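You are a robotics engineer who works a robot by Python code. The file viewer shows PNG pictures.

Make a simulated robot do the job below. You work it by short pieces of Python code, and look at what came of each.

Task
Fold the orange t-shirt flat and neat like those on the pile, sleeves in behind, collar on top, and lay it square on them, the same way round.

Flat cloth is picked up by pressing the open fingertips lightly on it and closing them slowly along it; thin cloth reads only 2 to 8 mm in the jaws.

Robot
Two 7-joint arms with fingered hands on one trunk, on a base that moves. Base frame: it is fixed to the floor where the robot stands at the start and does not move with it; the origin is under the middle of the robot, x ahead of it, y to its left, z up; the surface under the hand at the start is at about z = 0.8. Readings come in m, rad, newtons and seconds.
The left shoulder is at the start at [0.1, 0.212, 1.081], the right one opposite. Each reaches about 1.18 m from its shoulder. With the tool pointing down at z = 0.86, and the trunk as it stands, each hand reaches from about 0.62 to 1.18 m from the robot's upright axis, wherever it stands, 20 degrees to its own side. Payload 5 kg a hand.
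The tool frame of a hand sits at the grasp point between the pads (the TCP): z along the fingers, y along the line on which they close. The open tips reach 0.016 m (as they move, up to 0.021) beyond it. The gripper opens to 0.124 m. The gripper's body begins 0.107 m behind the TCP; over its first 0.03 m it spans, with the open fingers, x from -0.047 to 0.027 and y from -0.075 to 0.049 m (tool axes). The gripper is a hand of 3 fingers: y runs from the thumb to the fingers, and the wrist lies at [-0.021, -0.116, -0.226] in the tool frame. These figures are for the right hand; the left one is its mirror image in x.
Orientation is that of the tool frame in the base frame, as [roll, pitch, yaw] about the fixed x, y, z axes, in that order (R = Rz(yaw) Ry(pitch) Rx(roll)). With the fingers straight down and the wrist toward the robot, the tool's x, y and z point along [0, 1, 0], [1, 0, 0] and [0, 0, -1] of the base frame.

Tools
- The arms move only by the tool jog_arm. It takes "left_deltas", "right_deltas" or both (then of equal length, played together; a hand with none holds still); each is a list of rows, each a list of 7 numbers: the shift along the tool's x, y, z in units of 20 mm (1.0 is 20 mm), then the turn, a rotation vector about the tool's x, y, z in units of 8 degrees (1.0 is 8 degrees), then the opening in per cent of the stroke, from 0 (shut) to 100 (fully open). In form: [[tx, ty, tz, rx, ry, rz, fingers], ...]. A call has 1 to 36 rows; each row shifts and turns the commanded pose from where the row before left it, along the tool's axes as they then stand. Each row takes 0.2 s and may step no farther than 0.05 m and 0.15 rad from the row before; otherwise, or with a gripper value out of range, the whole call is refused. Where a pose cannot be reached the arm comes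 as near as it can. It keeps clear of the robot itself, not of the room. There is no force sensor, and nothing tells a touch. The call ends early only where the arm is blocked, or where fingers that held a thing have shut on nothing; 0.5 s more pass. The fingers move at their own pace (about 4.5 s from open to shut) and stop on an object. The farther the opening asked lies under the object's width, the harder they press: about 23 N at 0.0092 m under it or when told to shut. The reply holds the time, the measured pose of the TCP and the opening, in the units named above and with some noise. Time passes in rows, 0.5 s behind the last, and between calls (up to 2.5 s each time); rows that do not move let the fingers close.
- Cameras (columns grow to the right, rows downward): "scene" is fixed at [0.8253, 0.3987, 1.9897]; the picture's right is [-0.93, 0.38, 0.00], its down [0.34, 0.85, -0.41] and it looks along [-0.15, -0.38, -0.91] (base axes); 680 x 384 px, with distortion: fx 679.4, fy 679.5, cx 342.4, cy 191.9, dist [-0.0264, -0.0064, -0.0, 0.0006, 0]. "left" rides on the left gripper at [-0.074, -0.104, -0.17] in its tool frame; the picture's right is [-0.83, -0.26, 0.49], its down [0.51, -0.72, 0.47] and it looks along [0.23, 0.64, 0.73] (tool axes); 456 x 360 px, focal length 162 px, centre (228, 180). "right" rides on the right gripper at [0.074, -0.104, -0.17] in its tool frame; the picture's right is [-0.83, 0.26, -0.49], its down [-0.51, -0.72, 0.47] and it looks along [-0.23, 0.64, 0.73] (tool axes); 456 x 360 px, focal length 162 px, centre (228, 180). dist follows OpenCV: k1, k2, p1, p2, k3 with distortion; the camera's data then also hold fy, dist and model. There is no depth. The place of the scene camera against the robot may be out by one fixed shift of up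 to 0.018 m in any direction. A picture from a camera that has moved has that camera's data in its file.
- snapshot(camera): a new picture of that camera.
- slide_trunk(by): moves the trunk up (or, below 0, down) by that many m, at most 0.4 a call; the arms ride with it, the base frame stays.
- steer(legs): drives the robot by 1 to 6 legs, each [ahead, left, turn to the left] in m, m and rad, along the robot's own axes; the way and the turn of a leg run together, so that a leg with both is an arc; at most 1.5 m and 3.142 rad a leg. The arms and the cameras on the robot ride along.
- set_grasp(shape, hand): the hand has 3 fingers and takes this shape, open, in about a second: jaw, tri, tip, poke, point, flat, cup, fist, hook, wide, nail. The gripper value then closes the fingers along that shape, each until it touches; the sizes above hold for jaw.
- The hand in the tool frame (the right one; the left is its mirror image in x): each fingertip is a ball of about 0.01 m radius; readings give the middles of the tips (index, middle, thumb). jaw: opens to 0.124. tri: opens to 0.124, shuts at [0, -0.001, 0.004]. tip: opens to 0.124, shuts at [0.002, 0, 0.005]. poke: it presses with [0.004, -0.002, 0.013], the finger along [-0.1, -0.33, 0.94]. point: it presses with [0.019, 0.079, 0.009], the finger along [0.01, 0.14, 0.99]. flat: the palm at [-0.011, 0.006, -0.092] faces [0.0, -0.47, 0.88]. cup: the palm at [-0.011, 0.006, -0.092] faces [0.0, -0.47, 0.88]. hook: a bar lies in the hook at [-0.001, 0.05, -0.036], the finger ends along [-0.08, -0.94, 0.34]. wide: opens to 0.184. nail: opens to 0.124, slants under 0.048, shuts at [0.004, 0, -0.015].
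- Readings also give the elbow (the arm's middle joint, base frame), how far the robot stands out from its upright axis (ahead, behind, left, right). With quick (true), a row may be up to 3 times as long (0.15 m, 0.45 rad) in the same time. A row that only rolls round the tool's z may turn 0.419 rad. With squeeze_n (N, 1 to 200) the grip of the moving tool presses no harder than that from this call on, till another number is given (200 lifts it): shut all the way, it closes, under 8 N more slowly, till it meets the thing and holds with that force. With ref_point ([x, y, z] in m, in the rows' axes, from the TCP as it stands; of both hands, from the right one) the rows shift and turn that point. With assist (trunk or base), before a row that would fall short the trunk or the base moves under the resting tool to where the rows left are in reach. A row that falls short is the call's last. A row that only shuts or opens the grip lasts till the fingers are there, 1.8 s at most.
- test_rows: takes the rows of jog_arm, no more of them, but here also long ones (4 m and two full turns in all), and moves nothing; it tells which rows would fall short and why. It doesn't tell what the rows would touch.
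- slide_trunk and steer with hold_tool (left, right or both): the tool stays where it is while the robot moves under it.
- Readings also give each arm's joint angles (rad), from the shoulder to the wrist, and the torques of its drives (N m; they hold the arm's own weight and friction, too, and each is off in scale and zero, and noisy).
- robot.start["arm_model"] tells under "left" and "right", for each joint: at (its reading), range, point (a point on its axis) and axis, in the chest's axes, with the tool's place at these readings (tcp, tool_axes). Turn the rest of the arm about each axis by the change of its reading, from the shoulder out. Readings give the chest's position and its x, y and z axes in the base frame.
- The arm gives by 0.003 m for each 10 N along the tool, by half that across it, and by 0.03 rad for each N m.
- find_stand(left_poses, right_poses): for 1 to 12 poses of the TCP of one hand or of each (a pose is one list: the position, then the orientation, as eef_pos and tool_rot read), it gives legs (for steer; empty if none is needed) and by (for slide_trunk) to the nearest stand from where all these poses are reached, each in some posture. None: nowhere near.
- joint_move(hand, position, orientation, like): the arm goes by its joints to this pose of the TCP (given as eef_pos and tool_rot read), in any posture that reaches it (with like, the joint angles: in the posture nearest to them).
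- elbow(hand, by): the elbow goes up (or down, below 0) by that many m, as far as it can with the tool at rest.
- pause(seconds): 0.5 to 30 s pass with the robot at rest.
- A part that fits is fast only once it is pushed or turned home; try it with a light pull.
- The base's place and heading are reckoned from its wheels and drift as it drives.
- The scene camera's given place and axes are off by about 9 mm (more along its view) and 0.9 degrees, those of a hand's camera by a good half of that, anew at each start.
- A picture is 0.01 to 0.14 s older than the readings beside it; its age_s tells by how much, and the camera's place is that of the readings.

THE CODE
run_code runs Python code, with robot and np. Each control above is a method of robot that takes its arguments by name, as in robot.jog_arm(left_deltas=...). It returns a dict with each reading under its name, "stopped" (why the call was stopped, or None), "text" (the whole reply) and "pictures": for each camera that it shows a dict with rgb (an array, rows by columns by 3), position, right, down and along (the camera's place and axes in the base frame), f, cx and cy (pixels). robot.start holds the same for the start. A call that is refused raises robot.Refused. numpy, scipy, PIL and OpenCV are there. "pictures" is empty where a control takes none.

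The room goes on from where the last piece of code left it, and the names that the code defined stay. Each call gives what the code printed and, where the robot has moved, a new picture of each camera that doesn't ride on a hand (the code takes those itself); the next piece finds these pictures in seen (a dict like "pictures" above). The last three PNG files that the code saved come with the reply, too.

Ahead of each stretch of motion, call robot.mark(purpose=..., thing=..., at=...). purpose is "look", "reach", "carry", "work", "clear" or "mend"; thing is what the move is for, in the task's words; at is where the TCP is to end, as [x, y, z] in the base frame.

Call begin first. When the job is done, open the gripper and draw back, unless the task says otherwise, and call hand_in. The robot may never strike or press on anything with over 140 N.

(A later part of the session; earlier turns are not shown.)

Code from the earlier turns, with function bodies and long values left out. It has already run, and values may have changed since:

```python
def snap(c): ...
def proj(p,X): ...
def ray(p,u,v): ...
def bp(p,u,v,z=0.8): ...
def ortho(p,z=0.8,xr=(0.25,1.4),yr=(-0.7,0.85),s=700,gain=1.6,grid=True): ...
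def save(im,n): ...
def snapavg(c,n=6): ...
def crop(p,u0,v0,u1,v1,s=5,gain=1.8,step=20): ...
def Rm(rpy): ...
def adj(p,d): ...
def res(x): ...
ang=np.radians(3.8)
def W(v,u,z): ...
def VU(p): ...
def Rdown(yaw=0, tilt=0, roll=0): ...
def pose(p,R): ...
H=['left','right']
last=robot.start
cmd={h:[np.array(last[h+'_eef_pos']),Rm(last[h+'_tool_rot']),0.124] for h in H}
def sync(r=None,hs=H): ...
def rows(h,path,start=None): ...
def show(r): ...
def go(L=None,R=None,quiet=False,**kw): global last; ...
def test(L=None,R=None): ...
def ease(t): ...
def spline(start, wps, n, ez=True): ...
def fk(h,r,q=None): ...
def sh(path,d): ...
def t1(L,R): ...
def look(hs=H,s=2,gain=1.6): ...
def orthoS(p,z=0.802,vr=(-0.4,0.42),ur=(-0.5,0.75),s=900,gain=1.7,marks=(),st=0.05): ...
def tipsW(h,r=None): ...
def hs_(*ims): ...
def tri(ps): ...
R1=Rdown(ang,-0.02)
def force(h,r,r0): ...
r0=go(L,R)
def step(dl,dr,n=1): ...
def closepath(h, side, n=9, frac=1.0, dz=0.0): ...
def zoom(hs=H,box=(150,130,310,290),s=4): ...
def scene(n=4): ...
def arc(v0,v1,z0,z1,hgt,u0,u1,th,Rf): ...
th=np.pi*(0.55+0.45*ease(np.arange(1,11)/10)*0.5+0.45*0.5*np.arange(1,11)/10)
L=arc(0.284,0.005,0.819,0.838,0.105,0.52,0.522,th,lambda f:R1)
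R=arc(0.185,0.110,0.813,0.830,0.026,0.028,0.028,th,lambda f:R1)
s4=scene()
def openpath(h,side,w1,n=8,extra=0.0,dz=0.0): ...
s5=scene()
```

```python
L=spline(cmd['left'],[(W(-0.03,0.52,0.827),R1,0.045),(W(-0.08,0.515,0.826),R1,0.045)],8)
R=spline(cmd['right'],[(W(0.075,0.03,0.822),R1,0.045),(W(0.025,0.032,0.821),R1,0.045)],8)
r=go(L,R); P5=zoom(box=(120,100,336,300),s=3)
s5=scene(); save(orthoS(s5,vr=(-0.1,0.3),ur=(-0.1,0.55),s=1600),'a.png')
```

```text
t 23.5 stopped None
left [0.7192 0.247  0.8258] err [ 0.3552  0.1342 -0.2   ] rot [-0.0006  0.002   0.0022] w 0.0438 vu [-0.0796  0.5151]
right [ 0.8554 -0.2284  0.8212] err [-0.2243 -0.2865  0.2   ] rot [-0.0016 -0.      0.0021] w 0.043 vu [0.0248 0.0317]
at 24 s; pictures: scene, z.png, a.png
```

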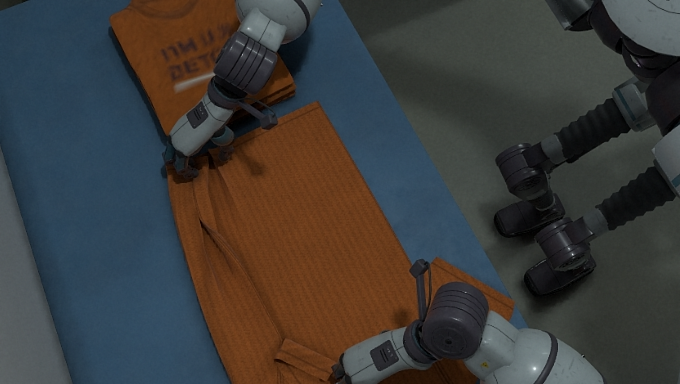

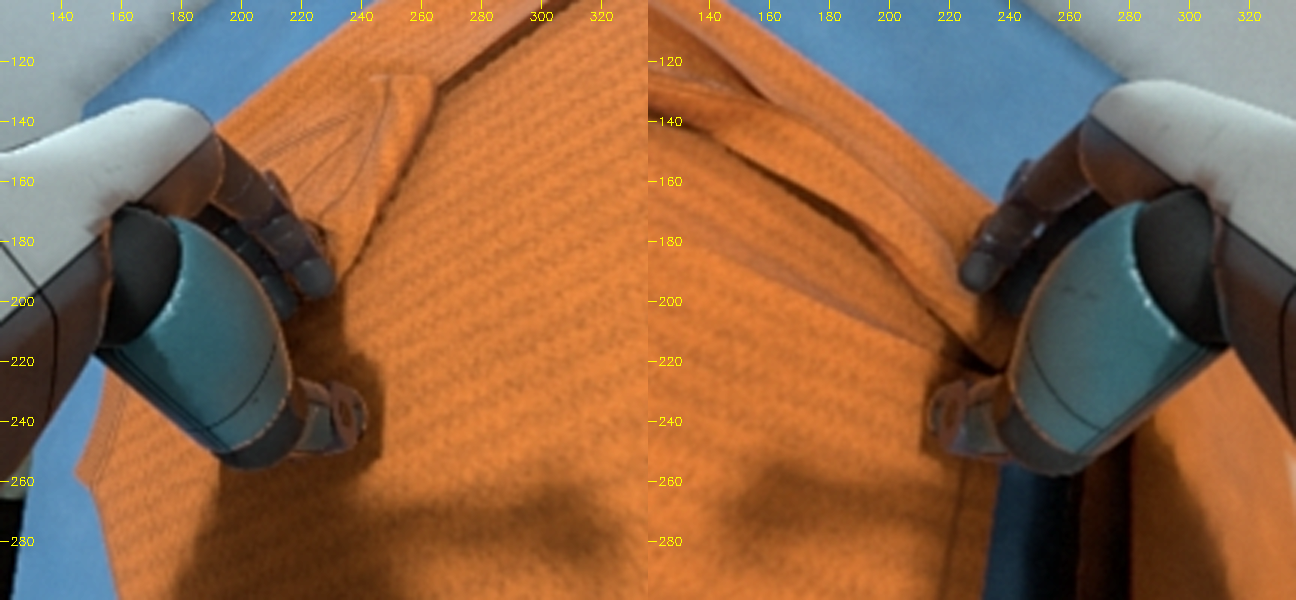

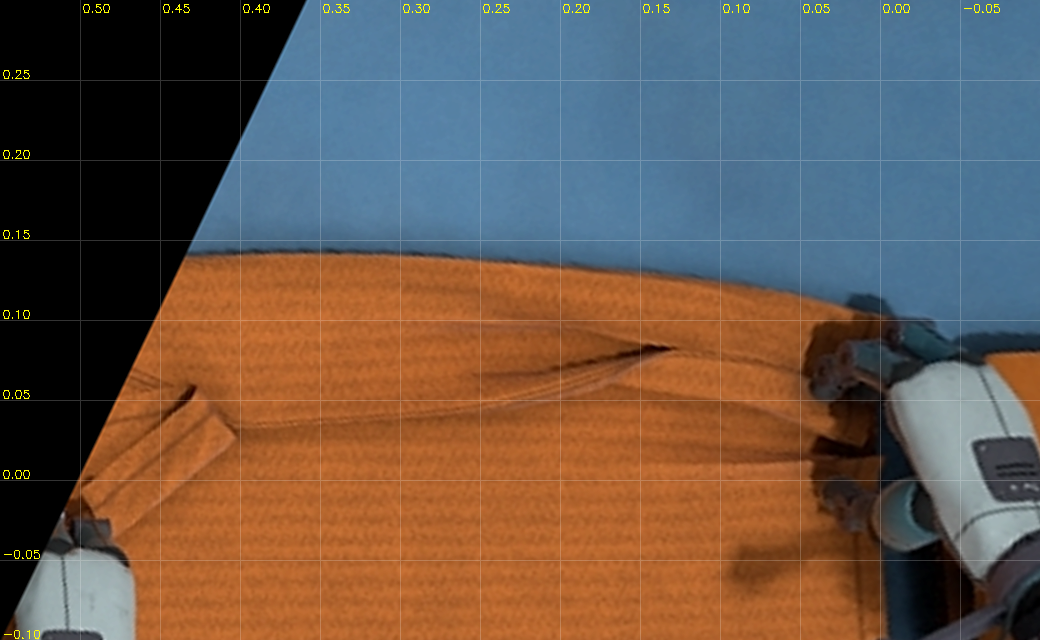

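```python
s5=scene(8)
save(crop(s5,140,110,300,290,s=6,gain=2.0),'a.png')
pr=snapavg('right',6)
save(crop(pr,60,60,280,270,s=5,gain=1.7),'b.png')
for h in H: print(force(h,last,r0)[1], last[h+'_fingertips'], tipsW(h))
```

```text
[-24.04  10.14   6.09  -6.15  -0.7   -0.56   0.  ] [[-0.0077, 0.0317, 0.0063], [0.0148, 0.032, 0.0045], [0.0016, -0.033, 0.0041]] [array([0.7515, 0.2414, 0.8201]), array([0.7503, 0.2638, 0.822 ]), array([0.6863, 0.2465, 0.821 ])]
[-9.4   1.49  2.49 -1.52 -0.35 -0.27  0.1 ] [[0.0095, 0.0321, 0.0049], [-0.015, 0.0328, 0.0047], [-0.0013, -0.0338, 0.0046]] [array([ 0.8869, -0.2169,  0.817 ]), array([ 0.8892, -0.2413,  0.8172]), array([ 0.8219, -0.2319,  0.8159])]
at 24 s; pictures: a.png, b.png
```

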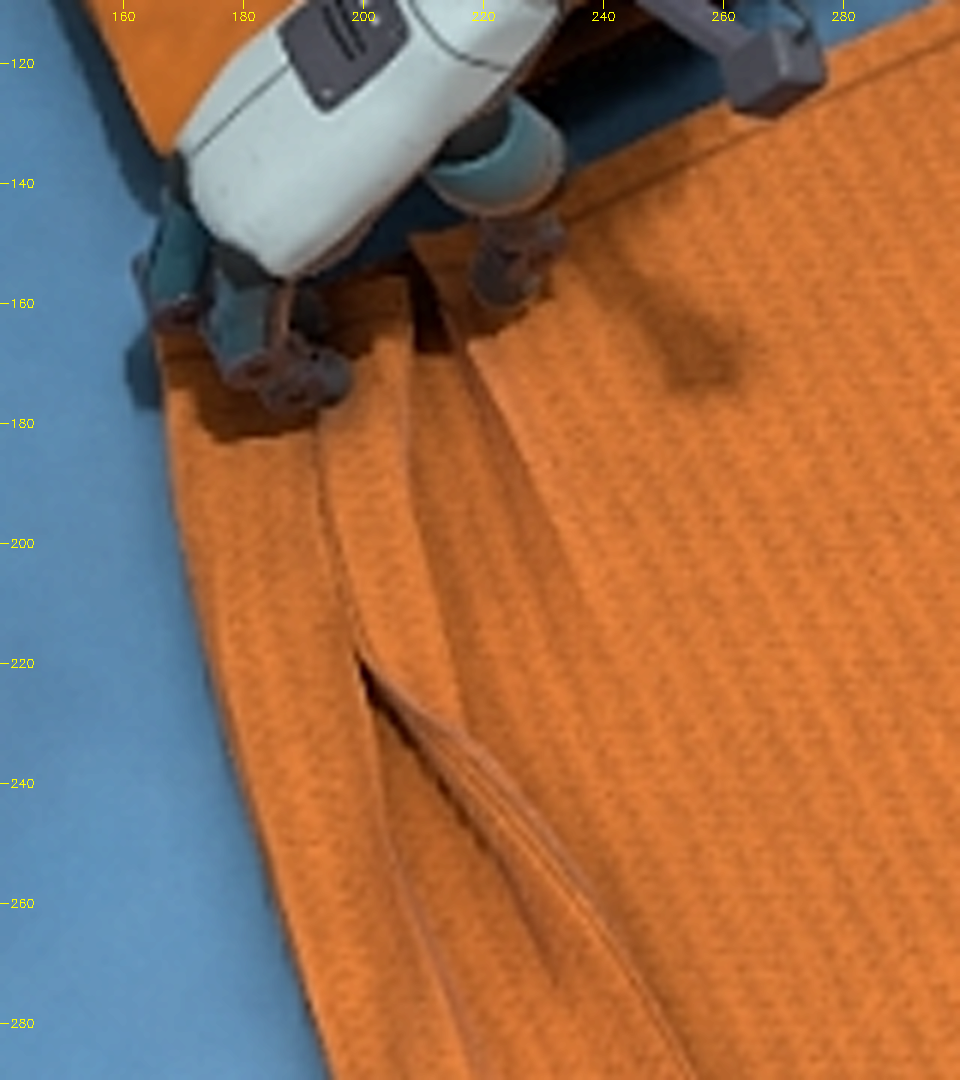

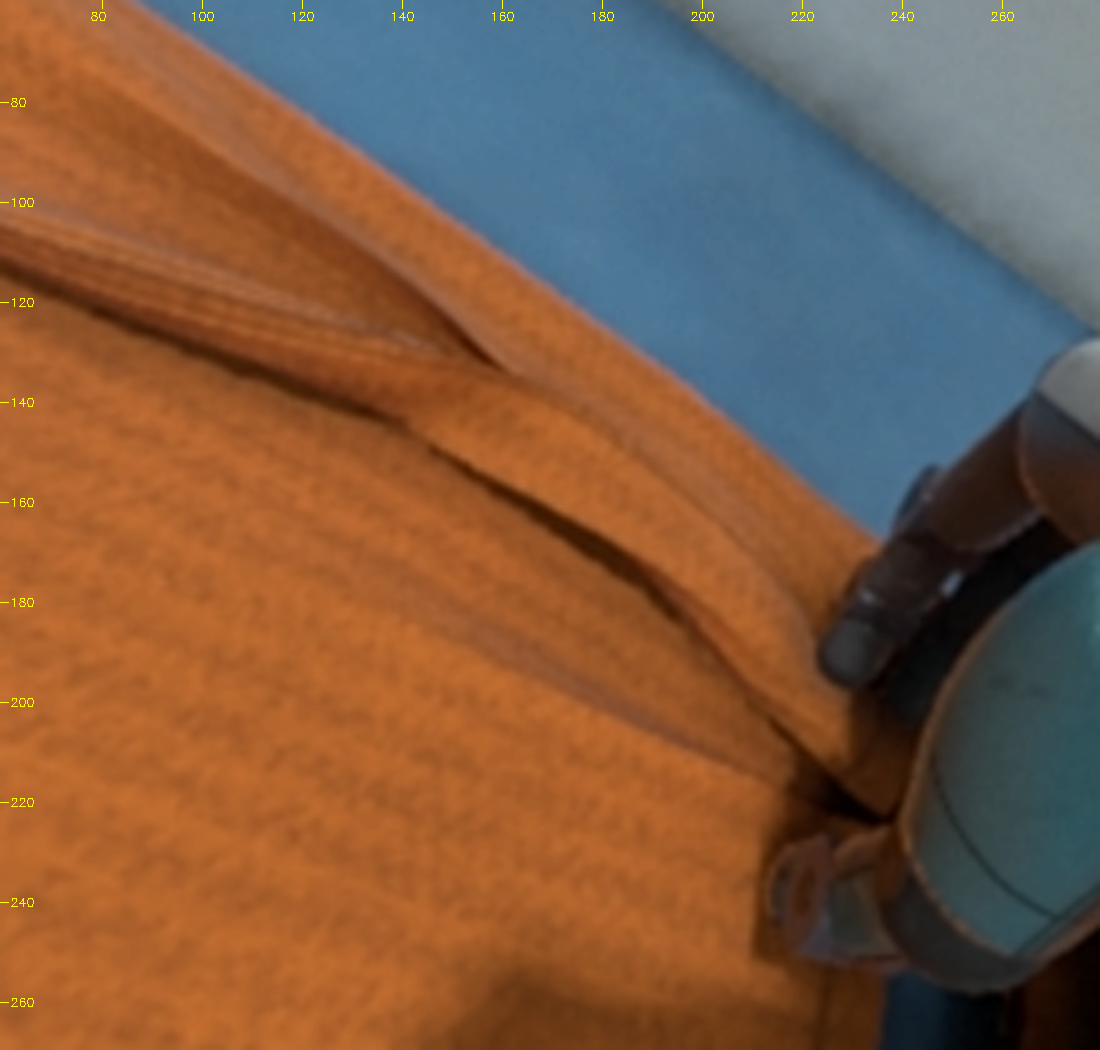

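```python
L=spline(cmd['left'],[(W(-0.12,0.512,0.828),R1,0.045),(W(-0.155,0.512,0.836),R1,0.045)],8)
R=spline(cmd['right'],[(W(0.034,0.032,0.826),R1,0.045),(W(0.045,0.032,0.836),R1,0.045)],8)
r=go(L,R); P5=zoom(box=(120,100,336,300),s=3)
s5=scene(); save(orthoS(s5,vr=(-0.15,0.25),ur=(-0.1,0.6),s=1600),'a.png')
```

```text
t 25.7 stopped None
left [0.644  0.2388 0.8355] err [-0.2085 -0.1019 -0.5   ] rot [-0.0006  0.002   0.0022] w 0.0438 vu [-0.1552  0.5119]
right [ 0.8758 -0.2275  0.8362] err [ 0.2197 -0.712   0.2   ] rot [ 0.0004 -0.      0.0021] w 0.0439 vu [0.0452 0.0313]
at 26 s; pictures: scene, z.png, a.png
```

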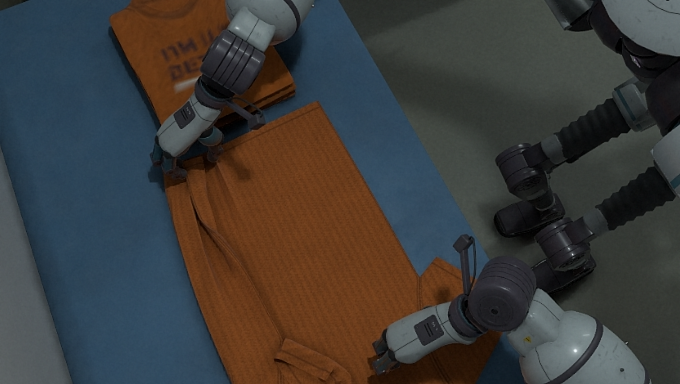

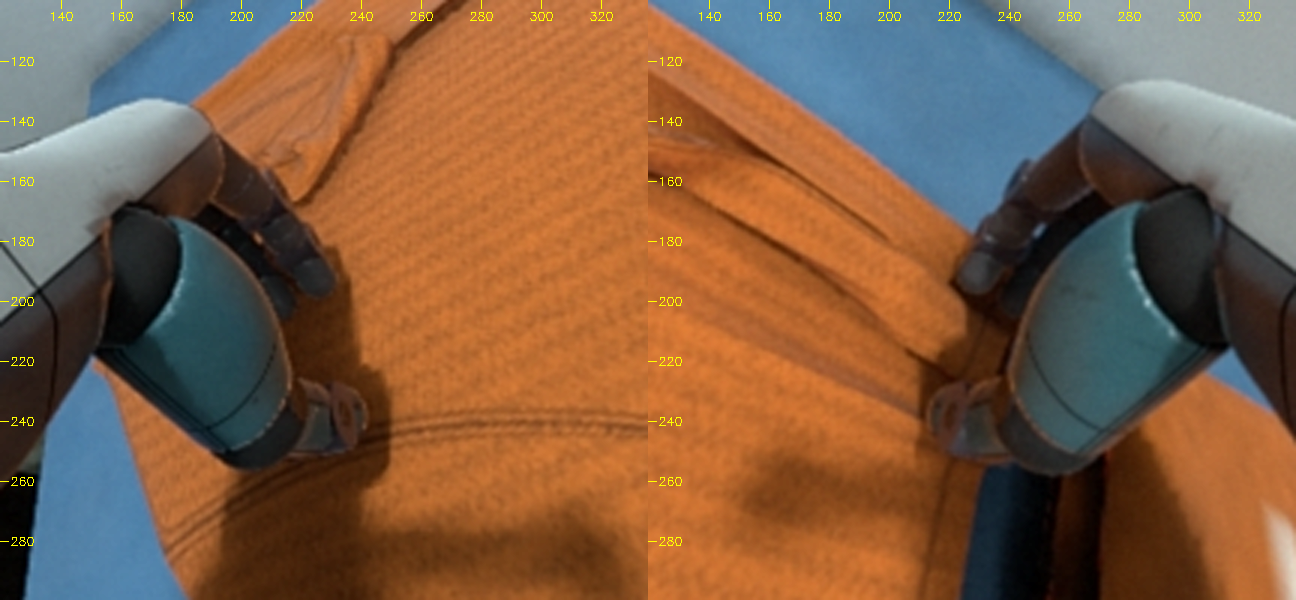

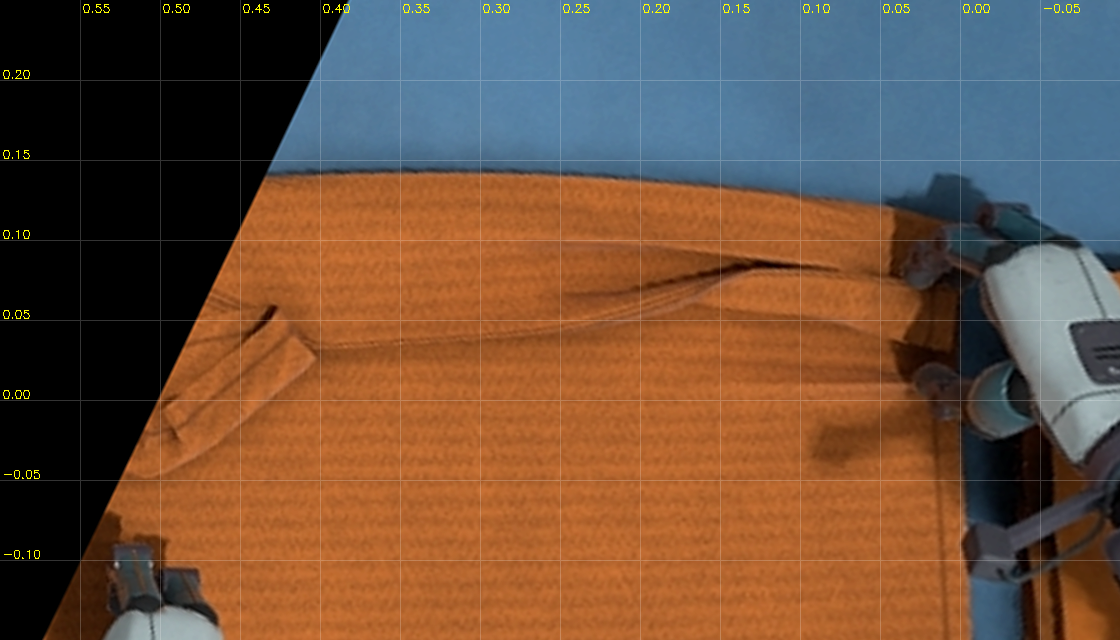

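```python
pl=snapavg('left',6); pr=snapavg('right',6)
save(crop(pl,130,70,310,230,s=6,gain=1.7),'a.png')
save(crop(pr,60,60,280,270,s=5,gain=1.7),'b.png')
s5=scene(8); save(crop(s5,220,300,400,384,s=6,gain=2.0),'c.png')
```

```text
at 26 s; pictures: a.png, b.png, c.png
```

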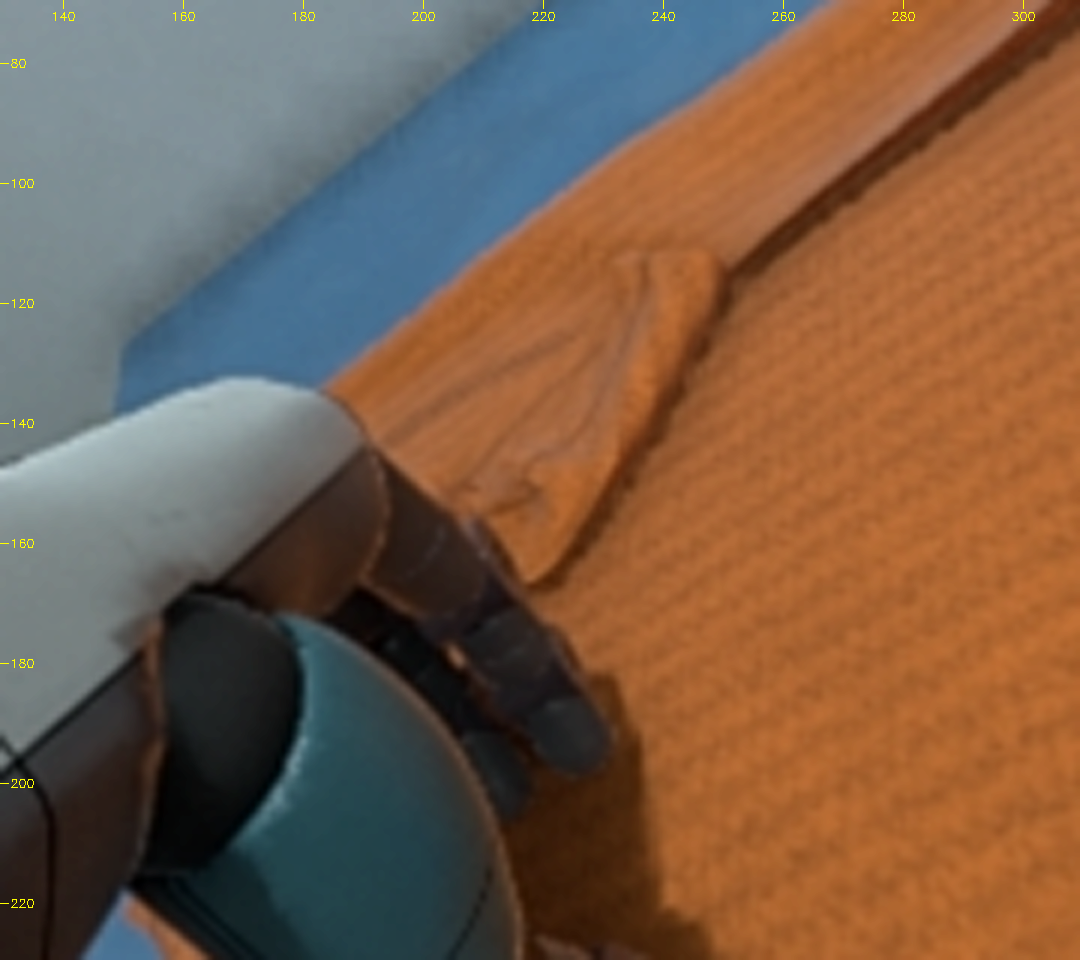

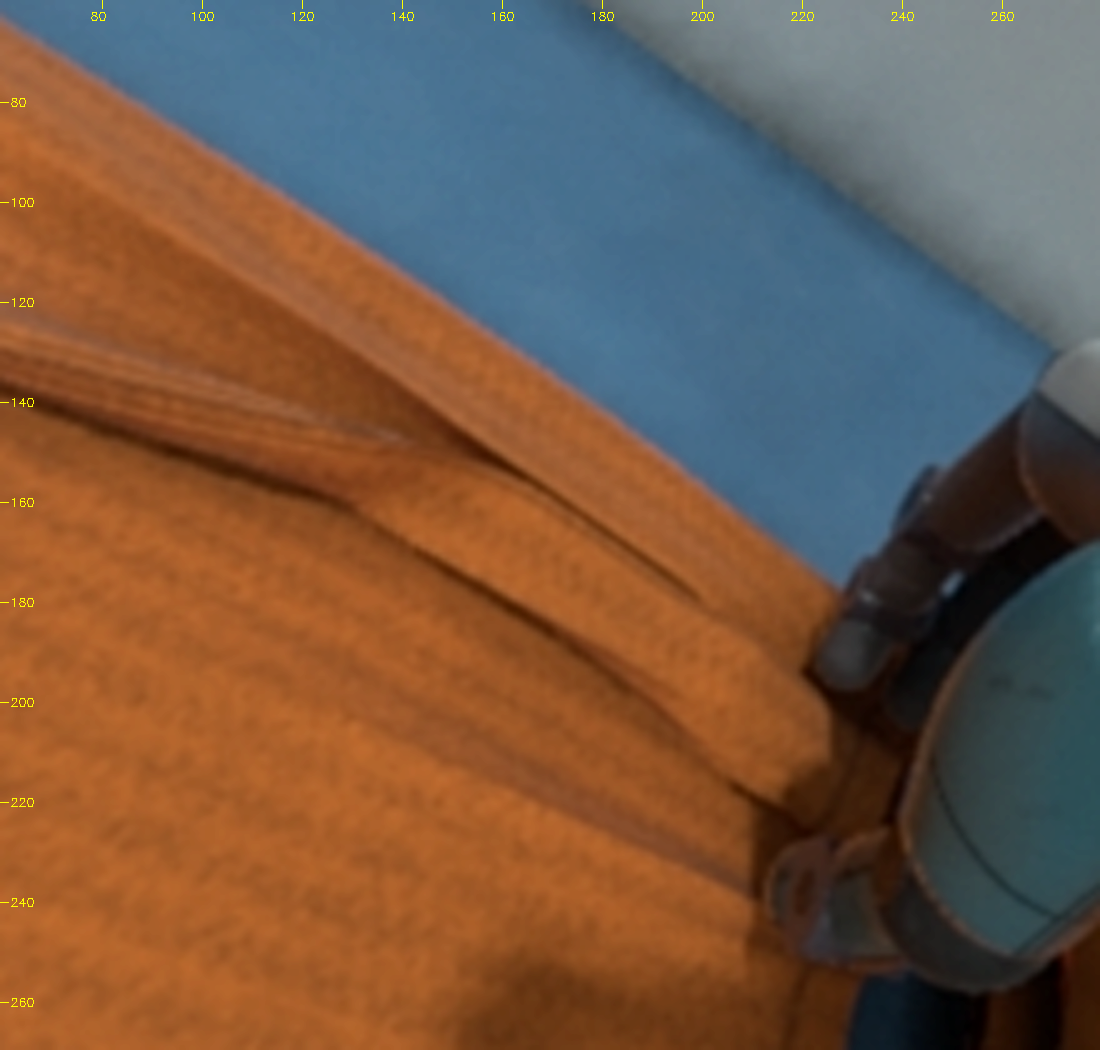

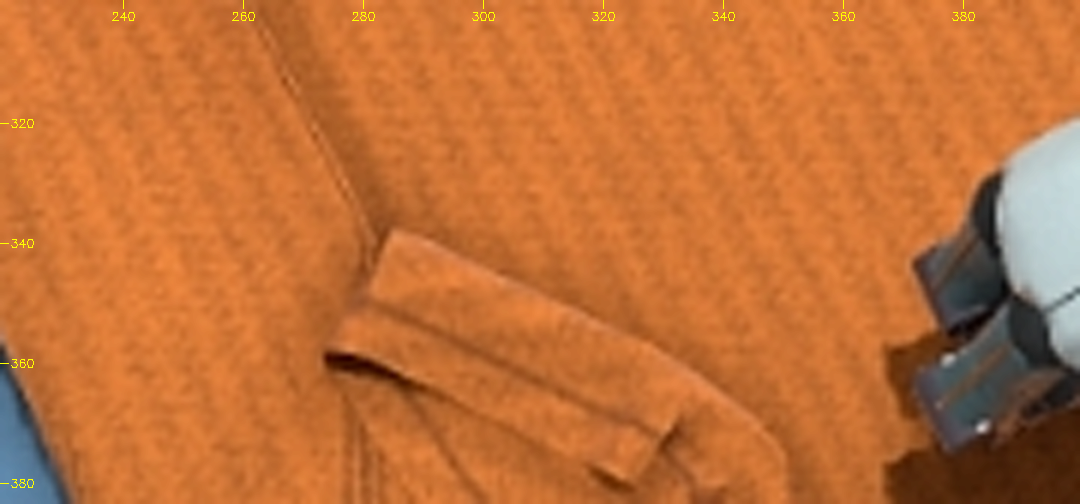

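```python
def T2(a,b):
    X=tri([a,b]); e=[np.linalg.norm(proj(p,X)-uv) for p,uv in (a,b)]
    return np.r_[VU(X),X[2]].round(4),np.round(e,1)
print('cuff corner',T2((s5,(273.7,359)),(pl,(231.5,112))))
print('crease end',T2((s5,(285,337.8)),(pl,(248.5,112.5))))
print('pleat',T2((s5,(324.5,379.5)),(pl,(207,151))))
print('pleat2',T2((s5,(332,369.5)),(pl,(218,146))))
print('crease far end',T2((s5,(350.5,377)),(pl,(218.5,166.5))))
save(orthoS(pl,z=0.812,vr=(-0.15,0.2),ur=(0.3,0.72),s=2000),'a.png')
save(orthoS(s5,z=0.812,vr=(-0.1,0.2),ur=(-0.05,0.55),s=2000,gain=2),'b.png')
save(orthoS(pr,z=0.812,vr=(-0.1,0.2),ur=(-0.05,0.55),s=2000),'c.png')
```

```text
cuff corner (array([0.0581, 0.4354, 0.8263]), array([1.6, 1.3]))
crease end (array([0.0266, 0.4091, 0.8215]), array([1.2, 1.1]))
pleat (array([-0.0073,  0.5079,  0.8287]), array([4.6, 4. ]))
pleat2 (array([-0.0225,  0.4907,  0.8314]), array([0.7, 0.6]))
crease far end (array([-0.046 ,  0.5113,  0.8096]), array([1.4, 1.3]))
at 26 s; pictures: a.png, b.png, c.png
```

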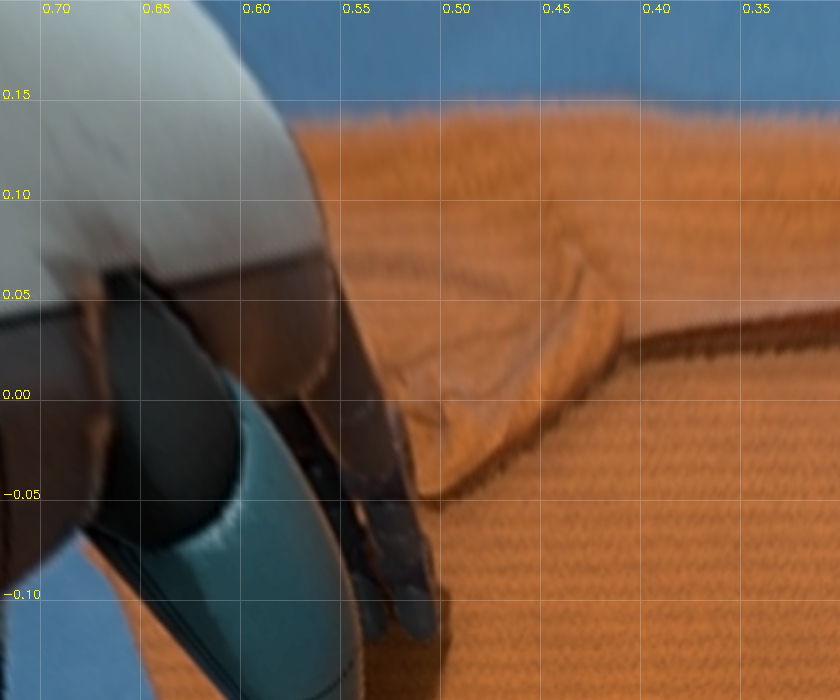

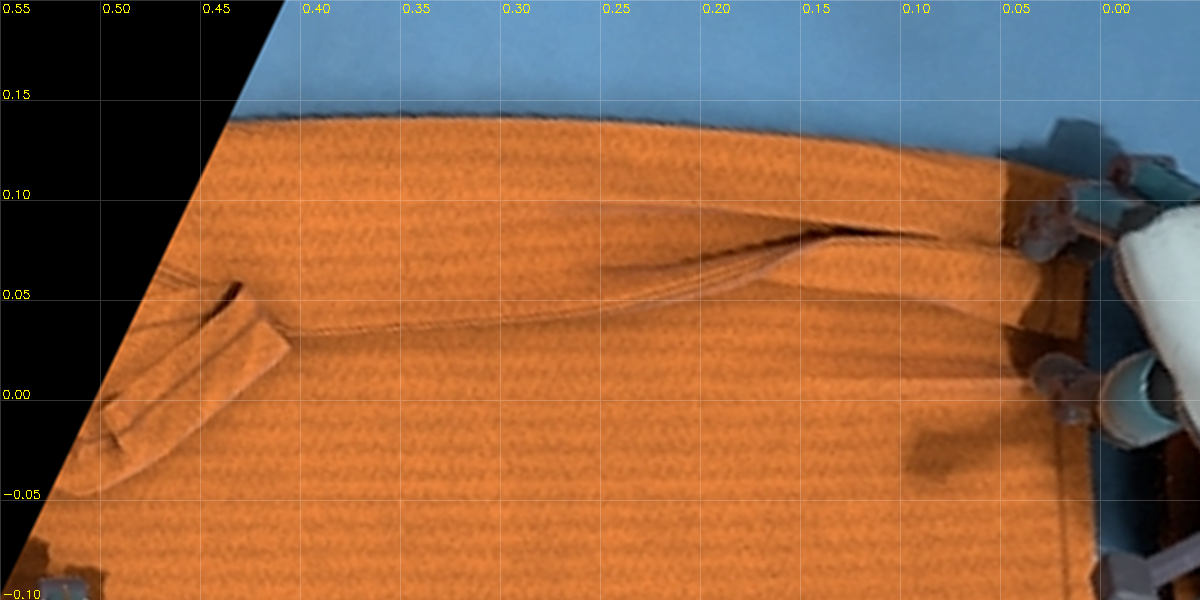

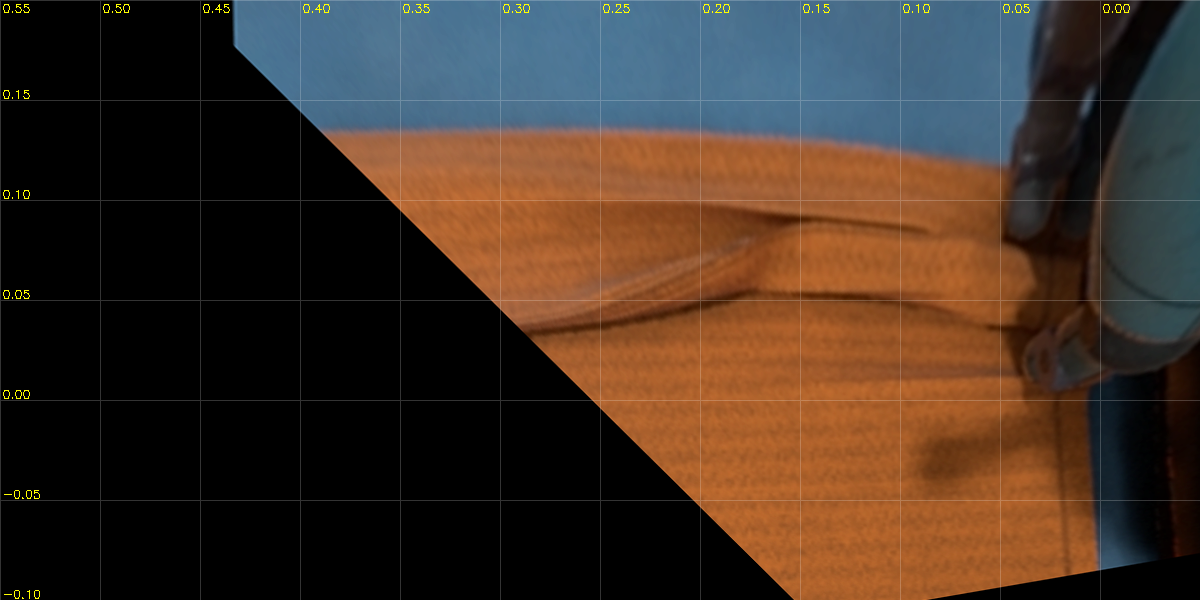

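```python
R2=Rdown(ang,0.2)
def F(v,u,zb,R=None,w=0.045):
    # TCP pose so that the finger pair's middle is over (v,u), ball bottoms at zb
    R=R2 if R is None else R
    return (W(v,u,zb+0.01)-R@np.array([0,0.0095+w/2,0.005]),R,w)
L=spline(cmd['left'],[F(-0.06,0.495,0.85),F(0.06,0.465,0.85),F(0.086,0.462,0.83),F(0.086,0.46,0.812)],13)
R=spline(cmd['right'],[F(0.078,0.07,0.845),F(0.075,0.21,0.845),F(0.073,0.24,0.825),F(0.072,0.24,0.807)],13)
print(t1(L,R))
robot.mark(purpose='mend',thing='orange t-shirt, curled edges of the far flap',at=list(map(float,L[-1][0])))
r=go(L,R); P5=zoom(box=(120,100,336,300),s=3)
s5=scene(); save(orthoS(s5,vr=(-0.15,0.25),ur=(-0.1,0.6),s=1600),'a.png')
```

```text
every row is in reach
t 28.8 stopped None
left [0.8579 0.2006 0.8323] err [ 0.0771 -0.3756 -0.9578] rot [-0.0014  0.0034  0.0015] w 0.0438 vu [0.0557 0.4596]
right [ 0.8595 -0.0206  0.8285] err [ 1.066  -1.1314  0.2422] rot [-0.0044 -0.0023  0.0036] w 0.0439 vu [0.0426 0.2388]
at 29 s; pictures: scene, z.png, a.png
```

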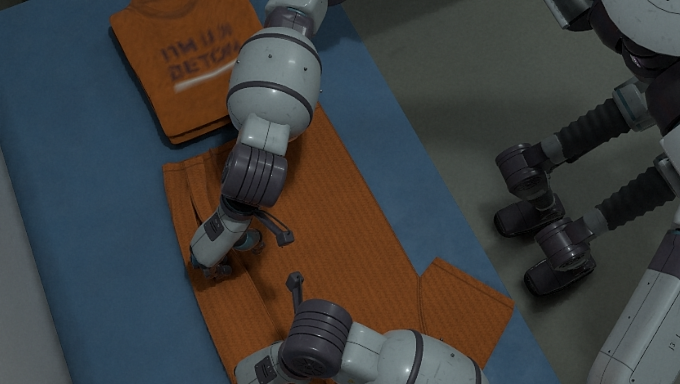

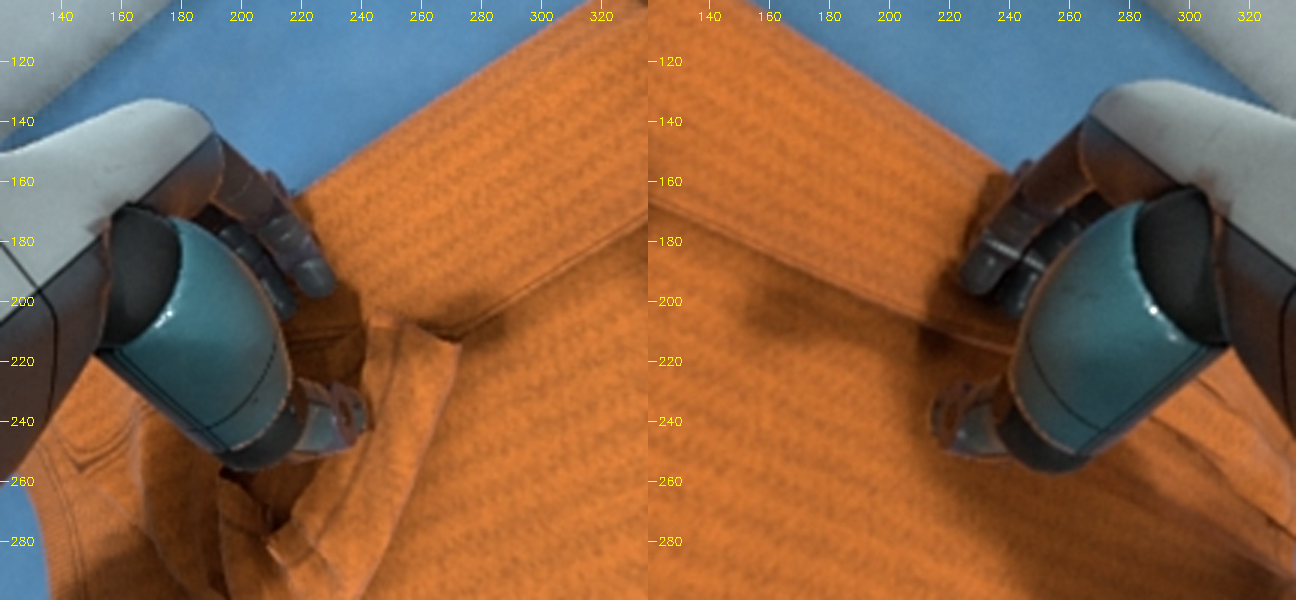

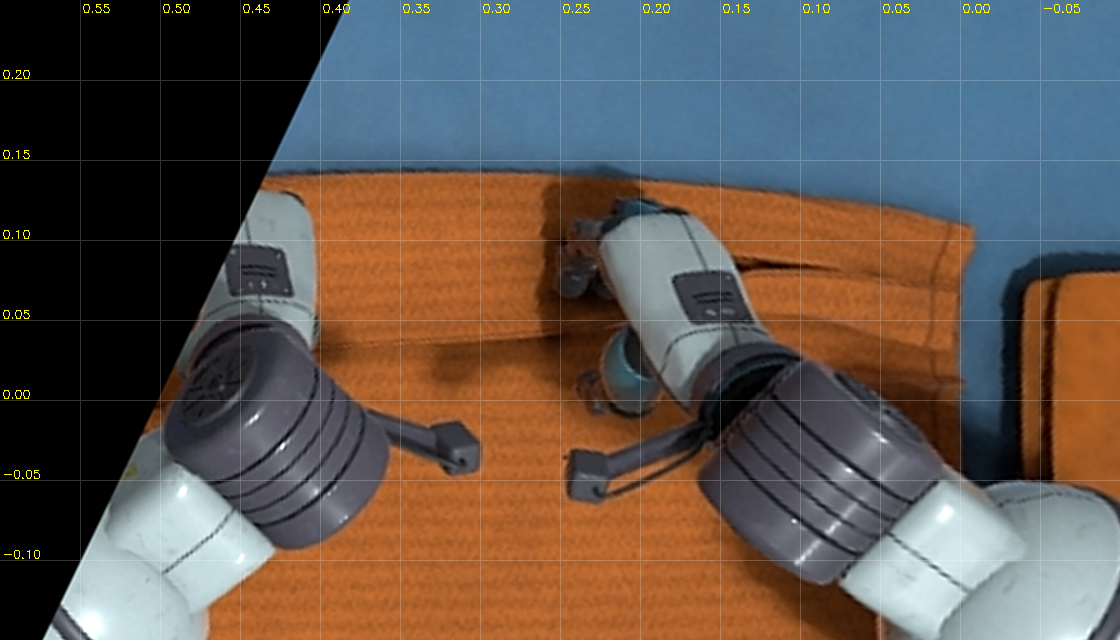

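```python
pl=P5['left']
save(crop(pl,100,160,300,360,s=5,gain=1.9),'a.png')
save(orthoS(pl,z=0.815,vr=(-0.15,0.2),ur=(0.3,0.72),s=2000,marks=tipsW('left')),'b.png')
```

```text
at 29 s; pictures: a.png, b.png
```

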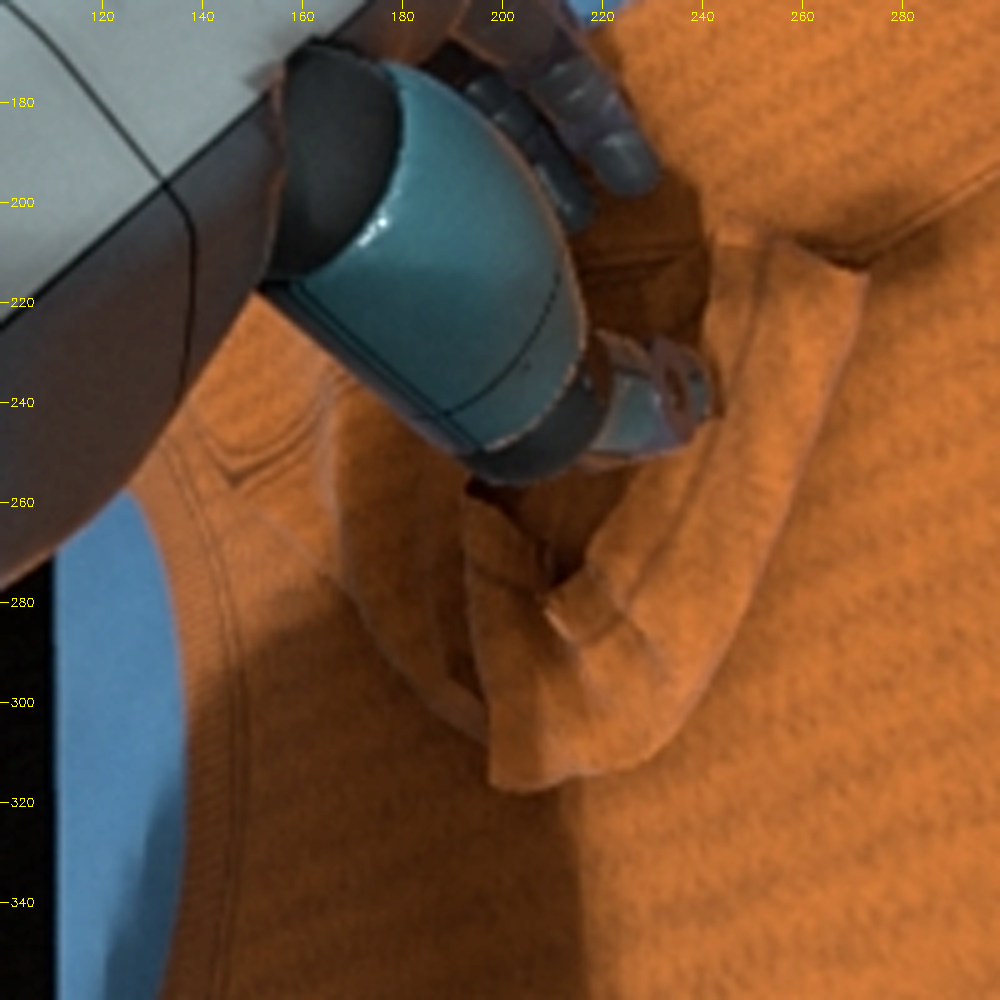

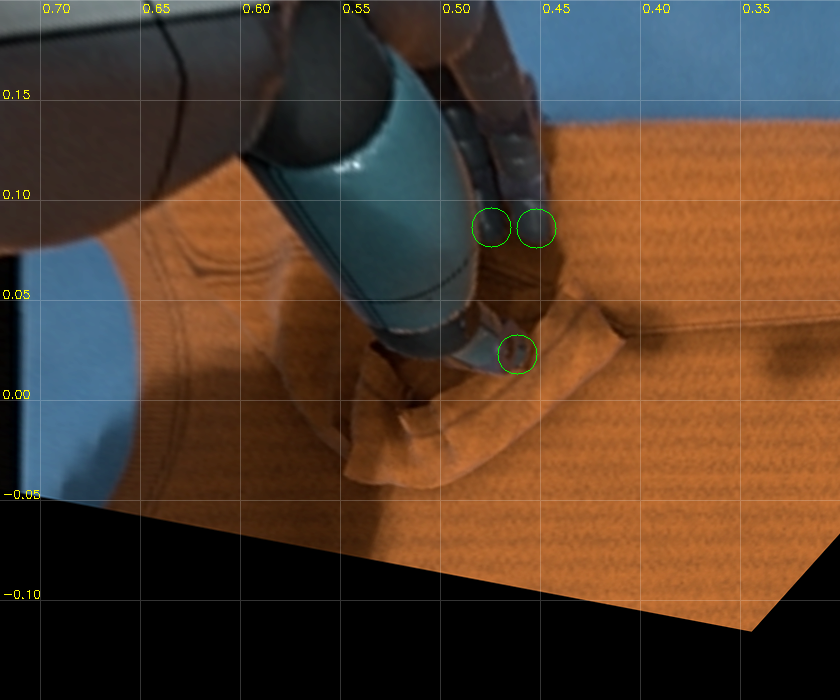

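```python
L=spline(cmd['left'],[F(0.06,0.455,0.809),F(0.02,0.44,0.810),F(0.0,0.44,0.813)],10)
R=spline(cmd['right'],[F(0.05,0.19,0.806),F(0.04,0.15,0.807),F(0.032,0.11,0.809)],10)
robot.mark(purpose='mend',thing='orange t-shirt, curled edges of the far flap',at=list(map(float,L[-1][0])))
r=go(L,R); P5=zoom(box=(120,120,336,330),s=3)
s5=scene(); save(orthoS(s5,vr=(-0.15,0.25),ur=(-0.1,0.6),s=1600),'a.png')
```

```text
t 31.3 stopped None
left [0.7735 0.1757 0.8338] err [ 0.1625  0.38   -0.4578] rot [-0.0044  0.0024  0.0017] w 0.0439 vu [-0.0302  0.4404]
right [ 0.8278 -0.153   0.8306] err [ 0.6625 -1.1663  0.3422] rot [-0.0044 -0.0013  0.0035] w 0.0439 vu [0.0022 0.1088]
at 31 s; pictures: scene, z.png, a.png
```

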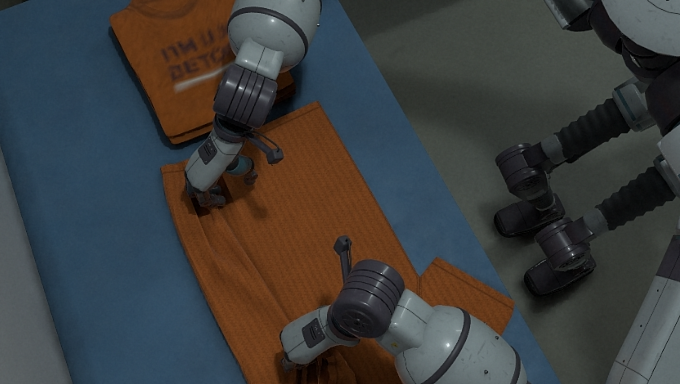

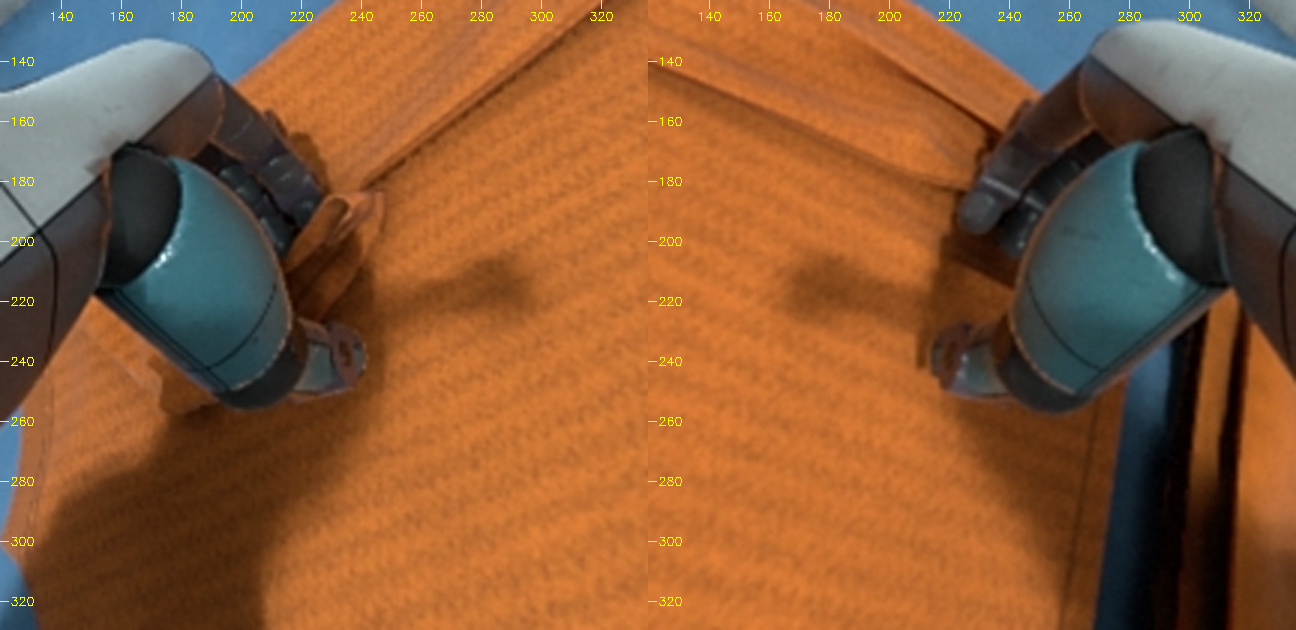

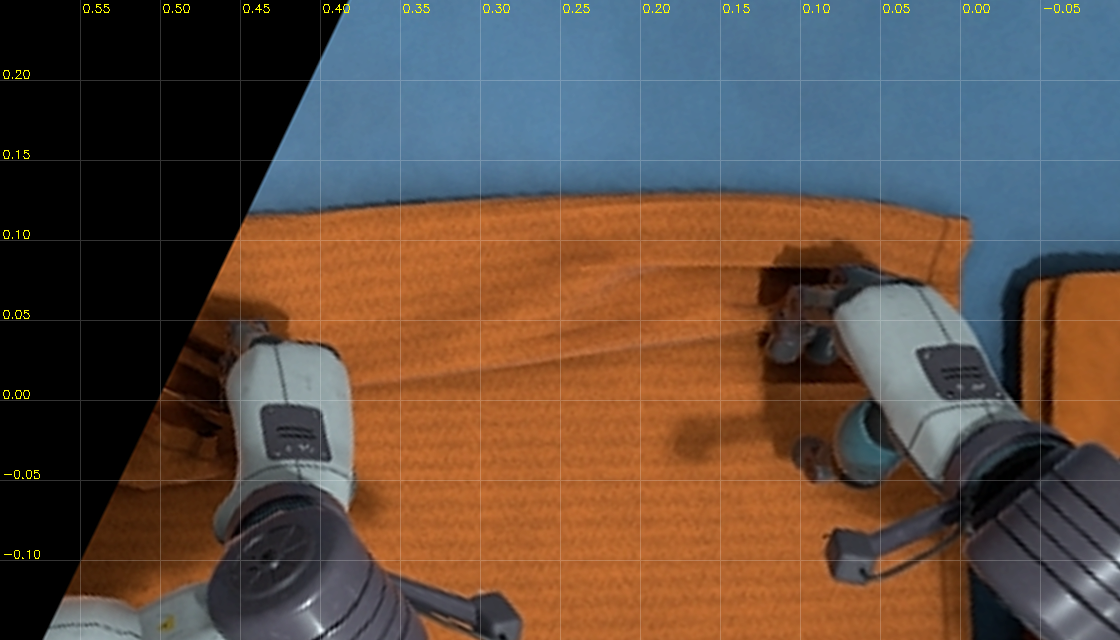

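```python
pl=snapavg('left',6); pr=snapavg('right',6); s5=scene(8)
save(crop(pl,130,90,330,280,s=5,gain=1.9),'a.png')
save(crop(pr,90,70,300,260,s=5,gain=1.9),'b.png')
save(crop(s5,140,130,400,384,s=4,gain=2.2),'c.png')
```

```text
at 31 s; pictures: a.png, b.png, c.png
```

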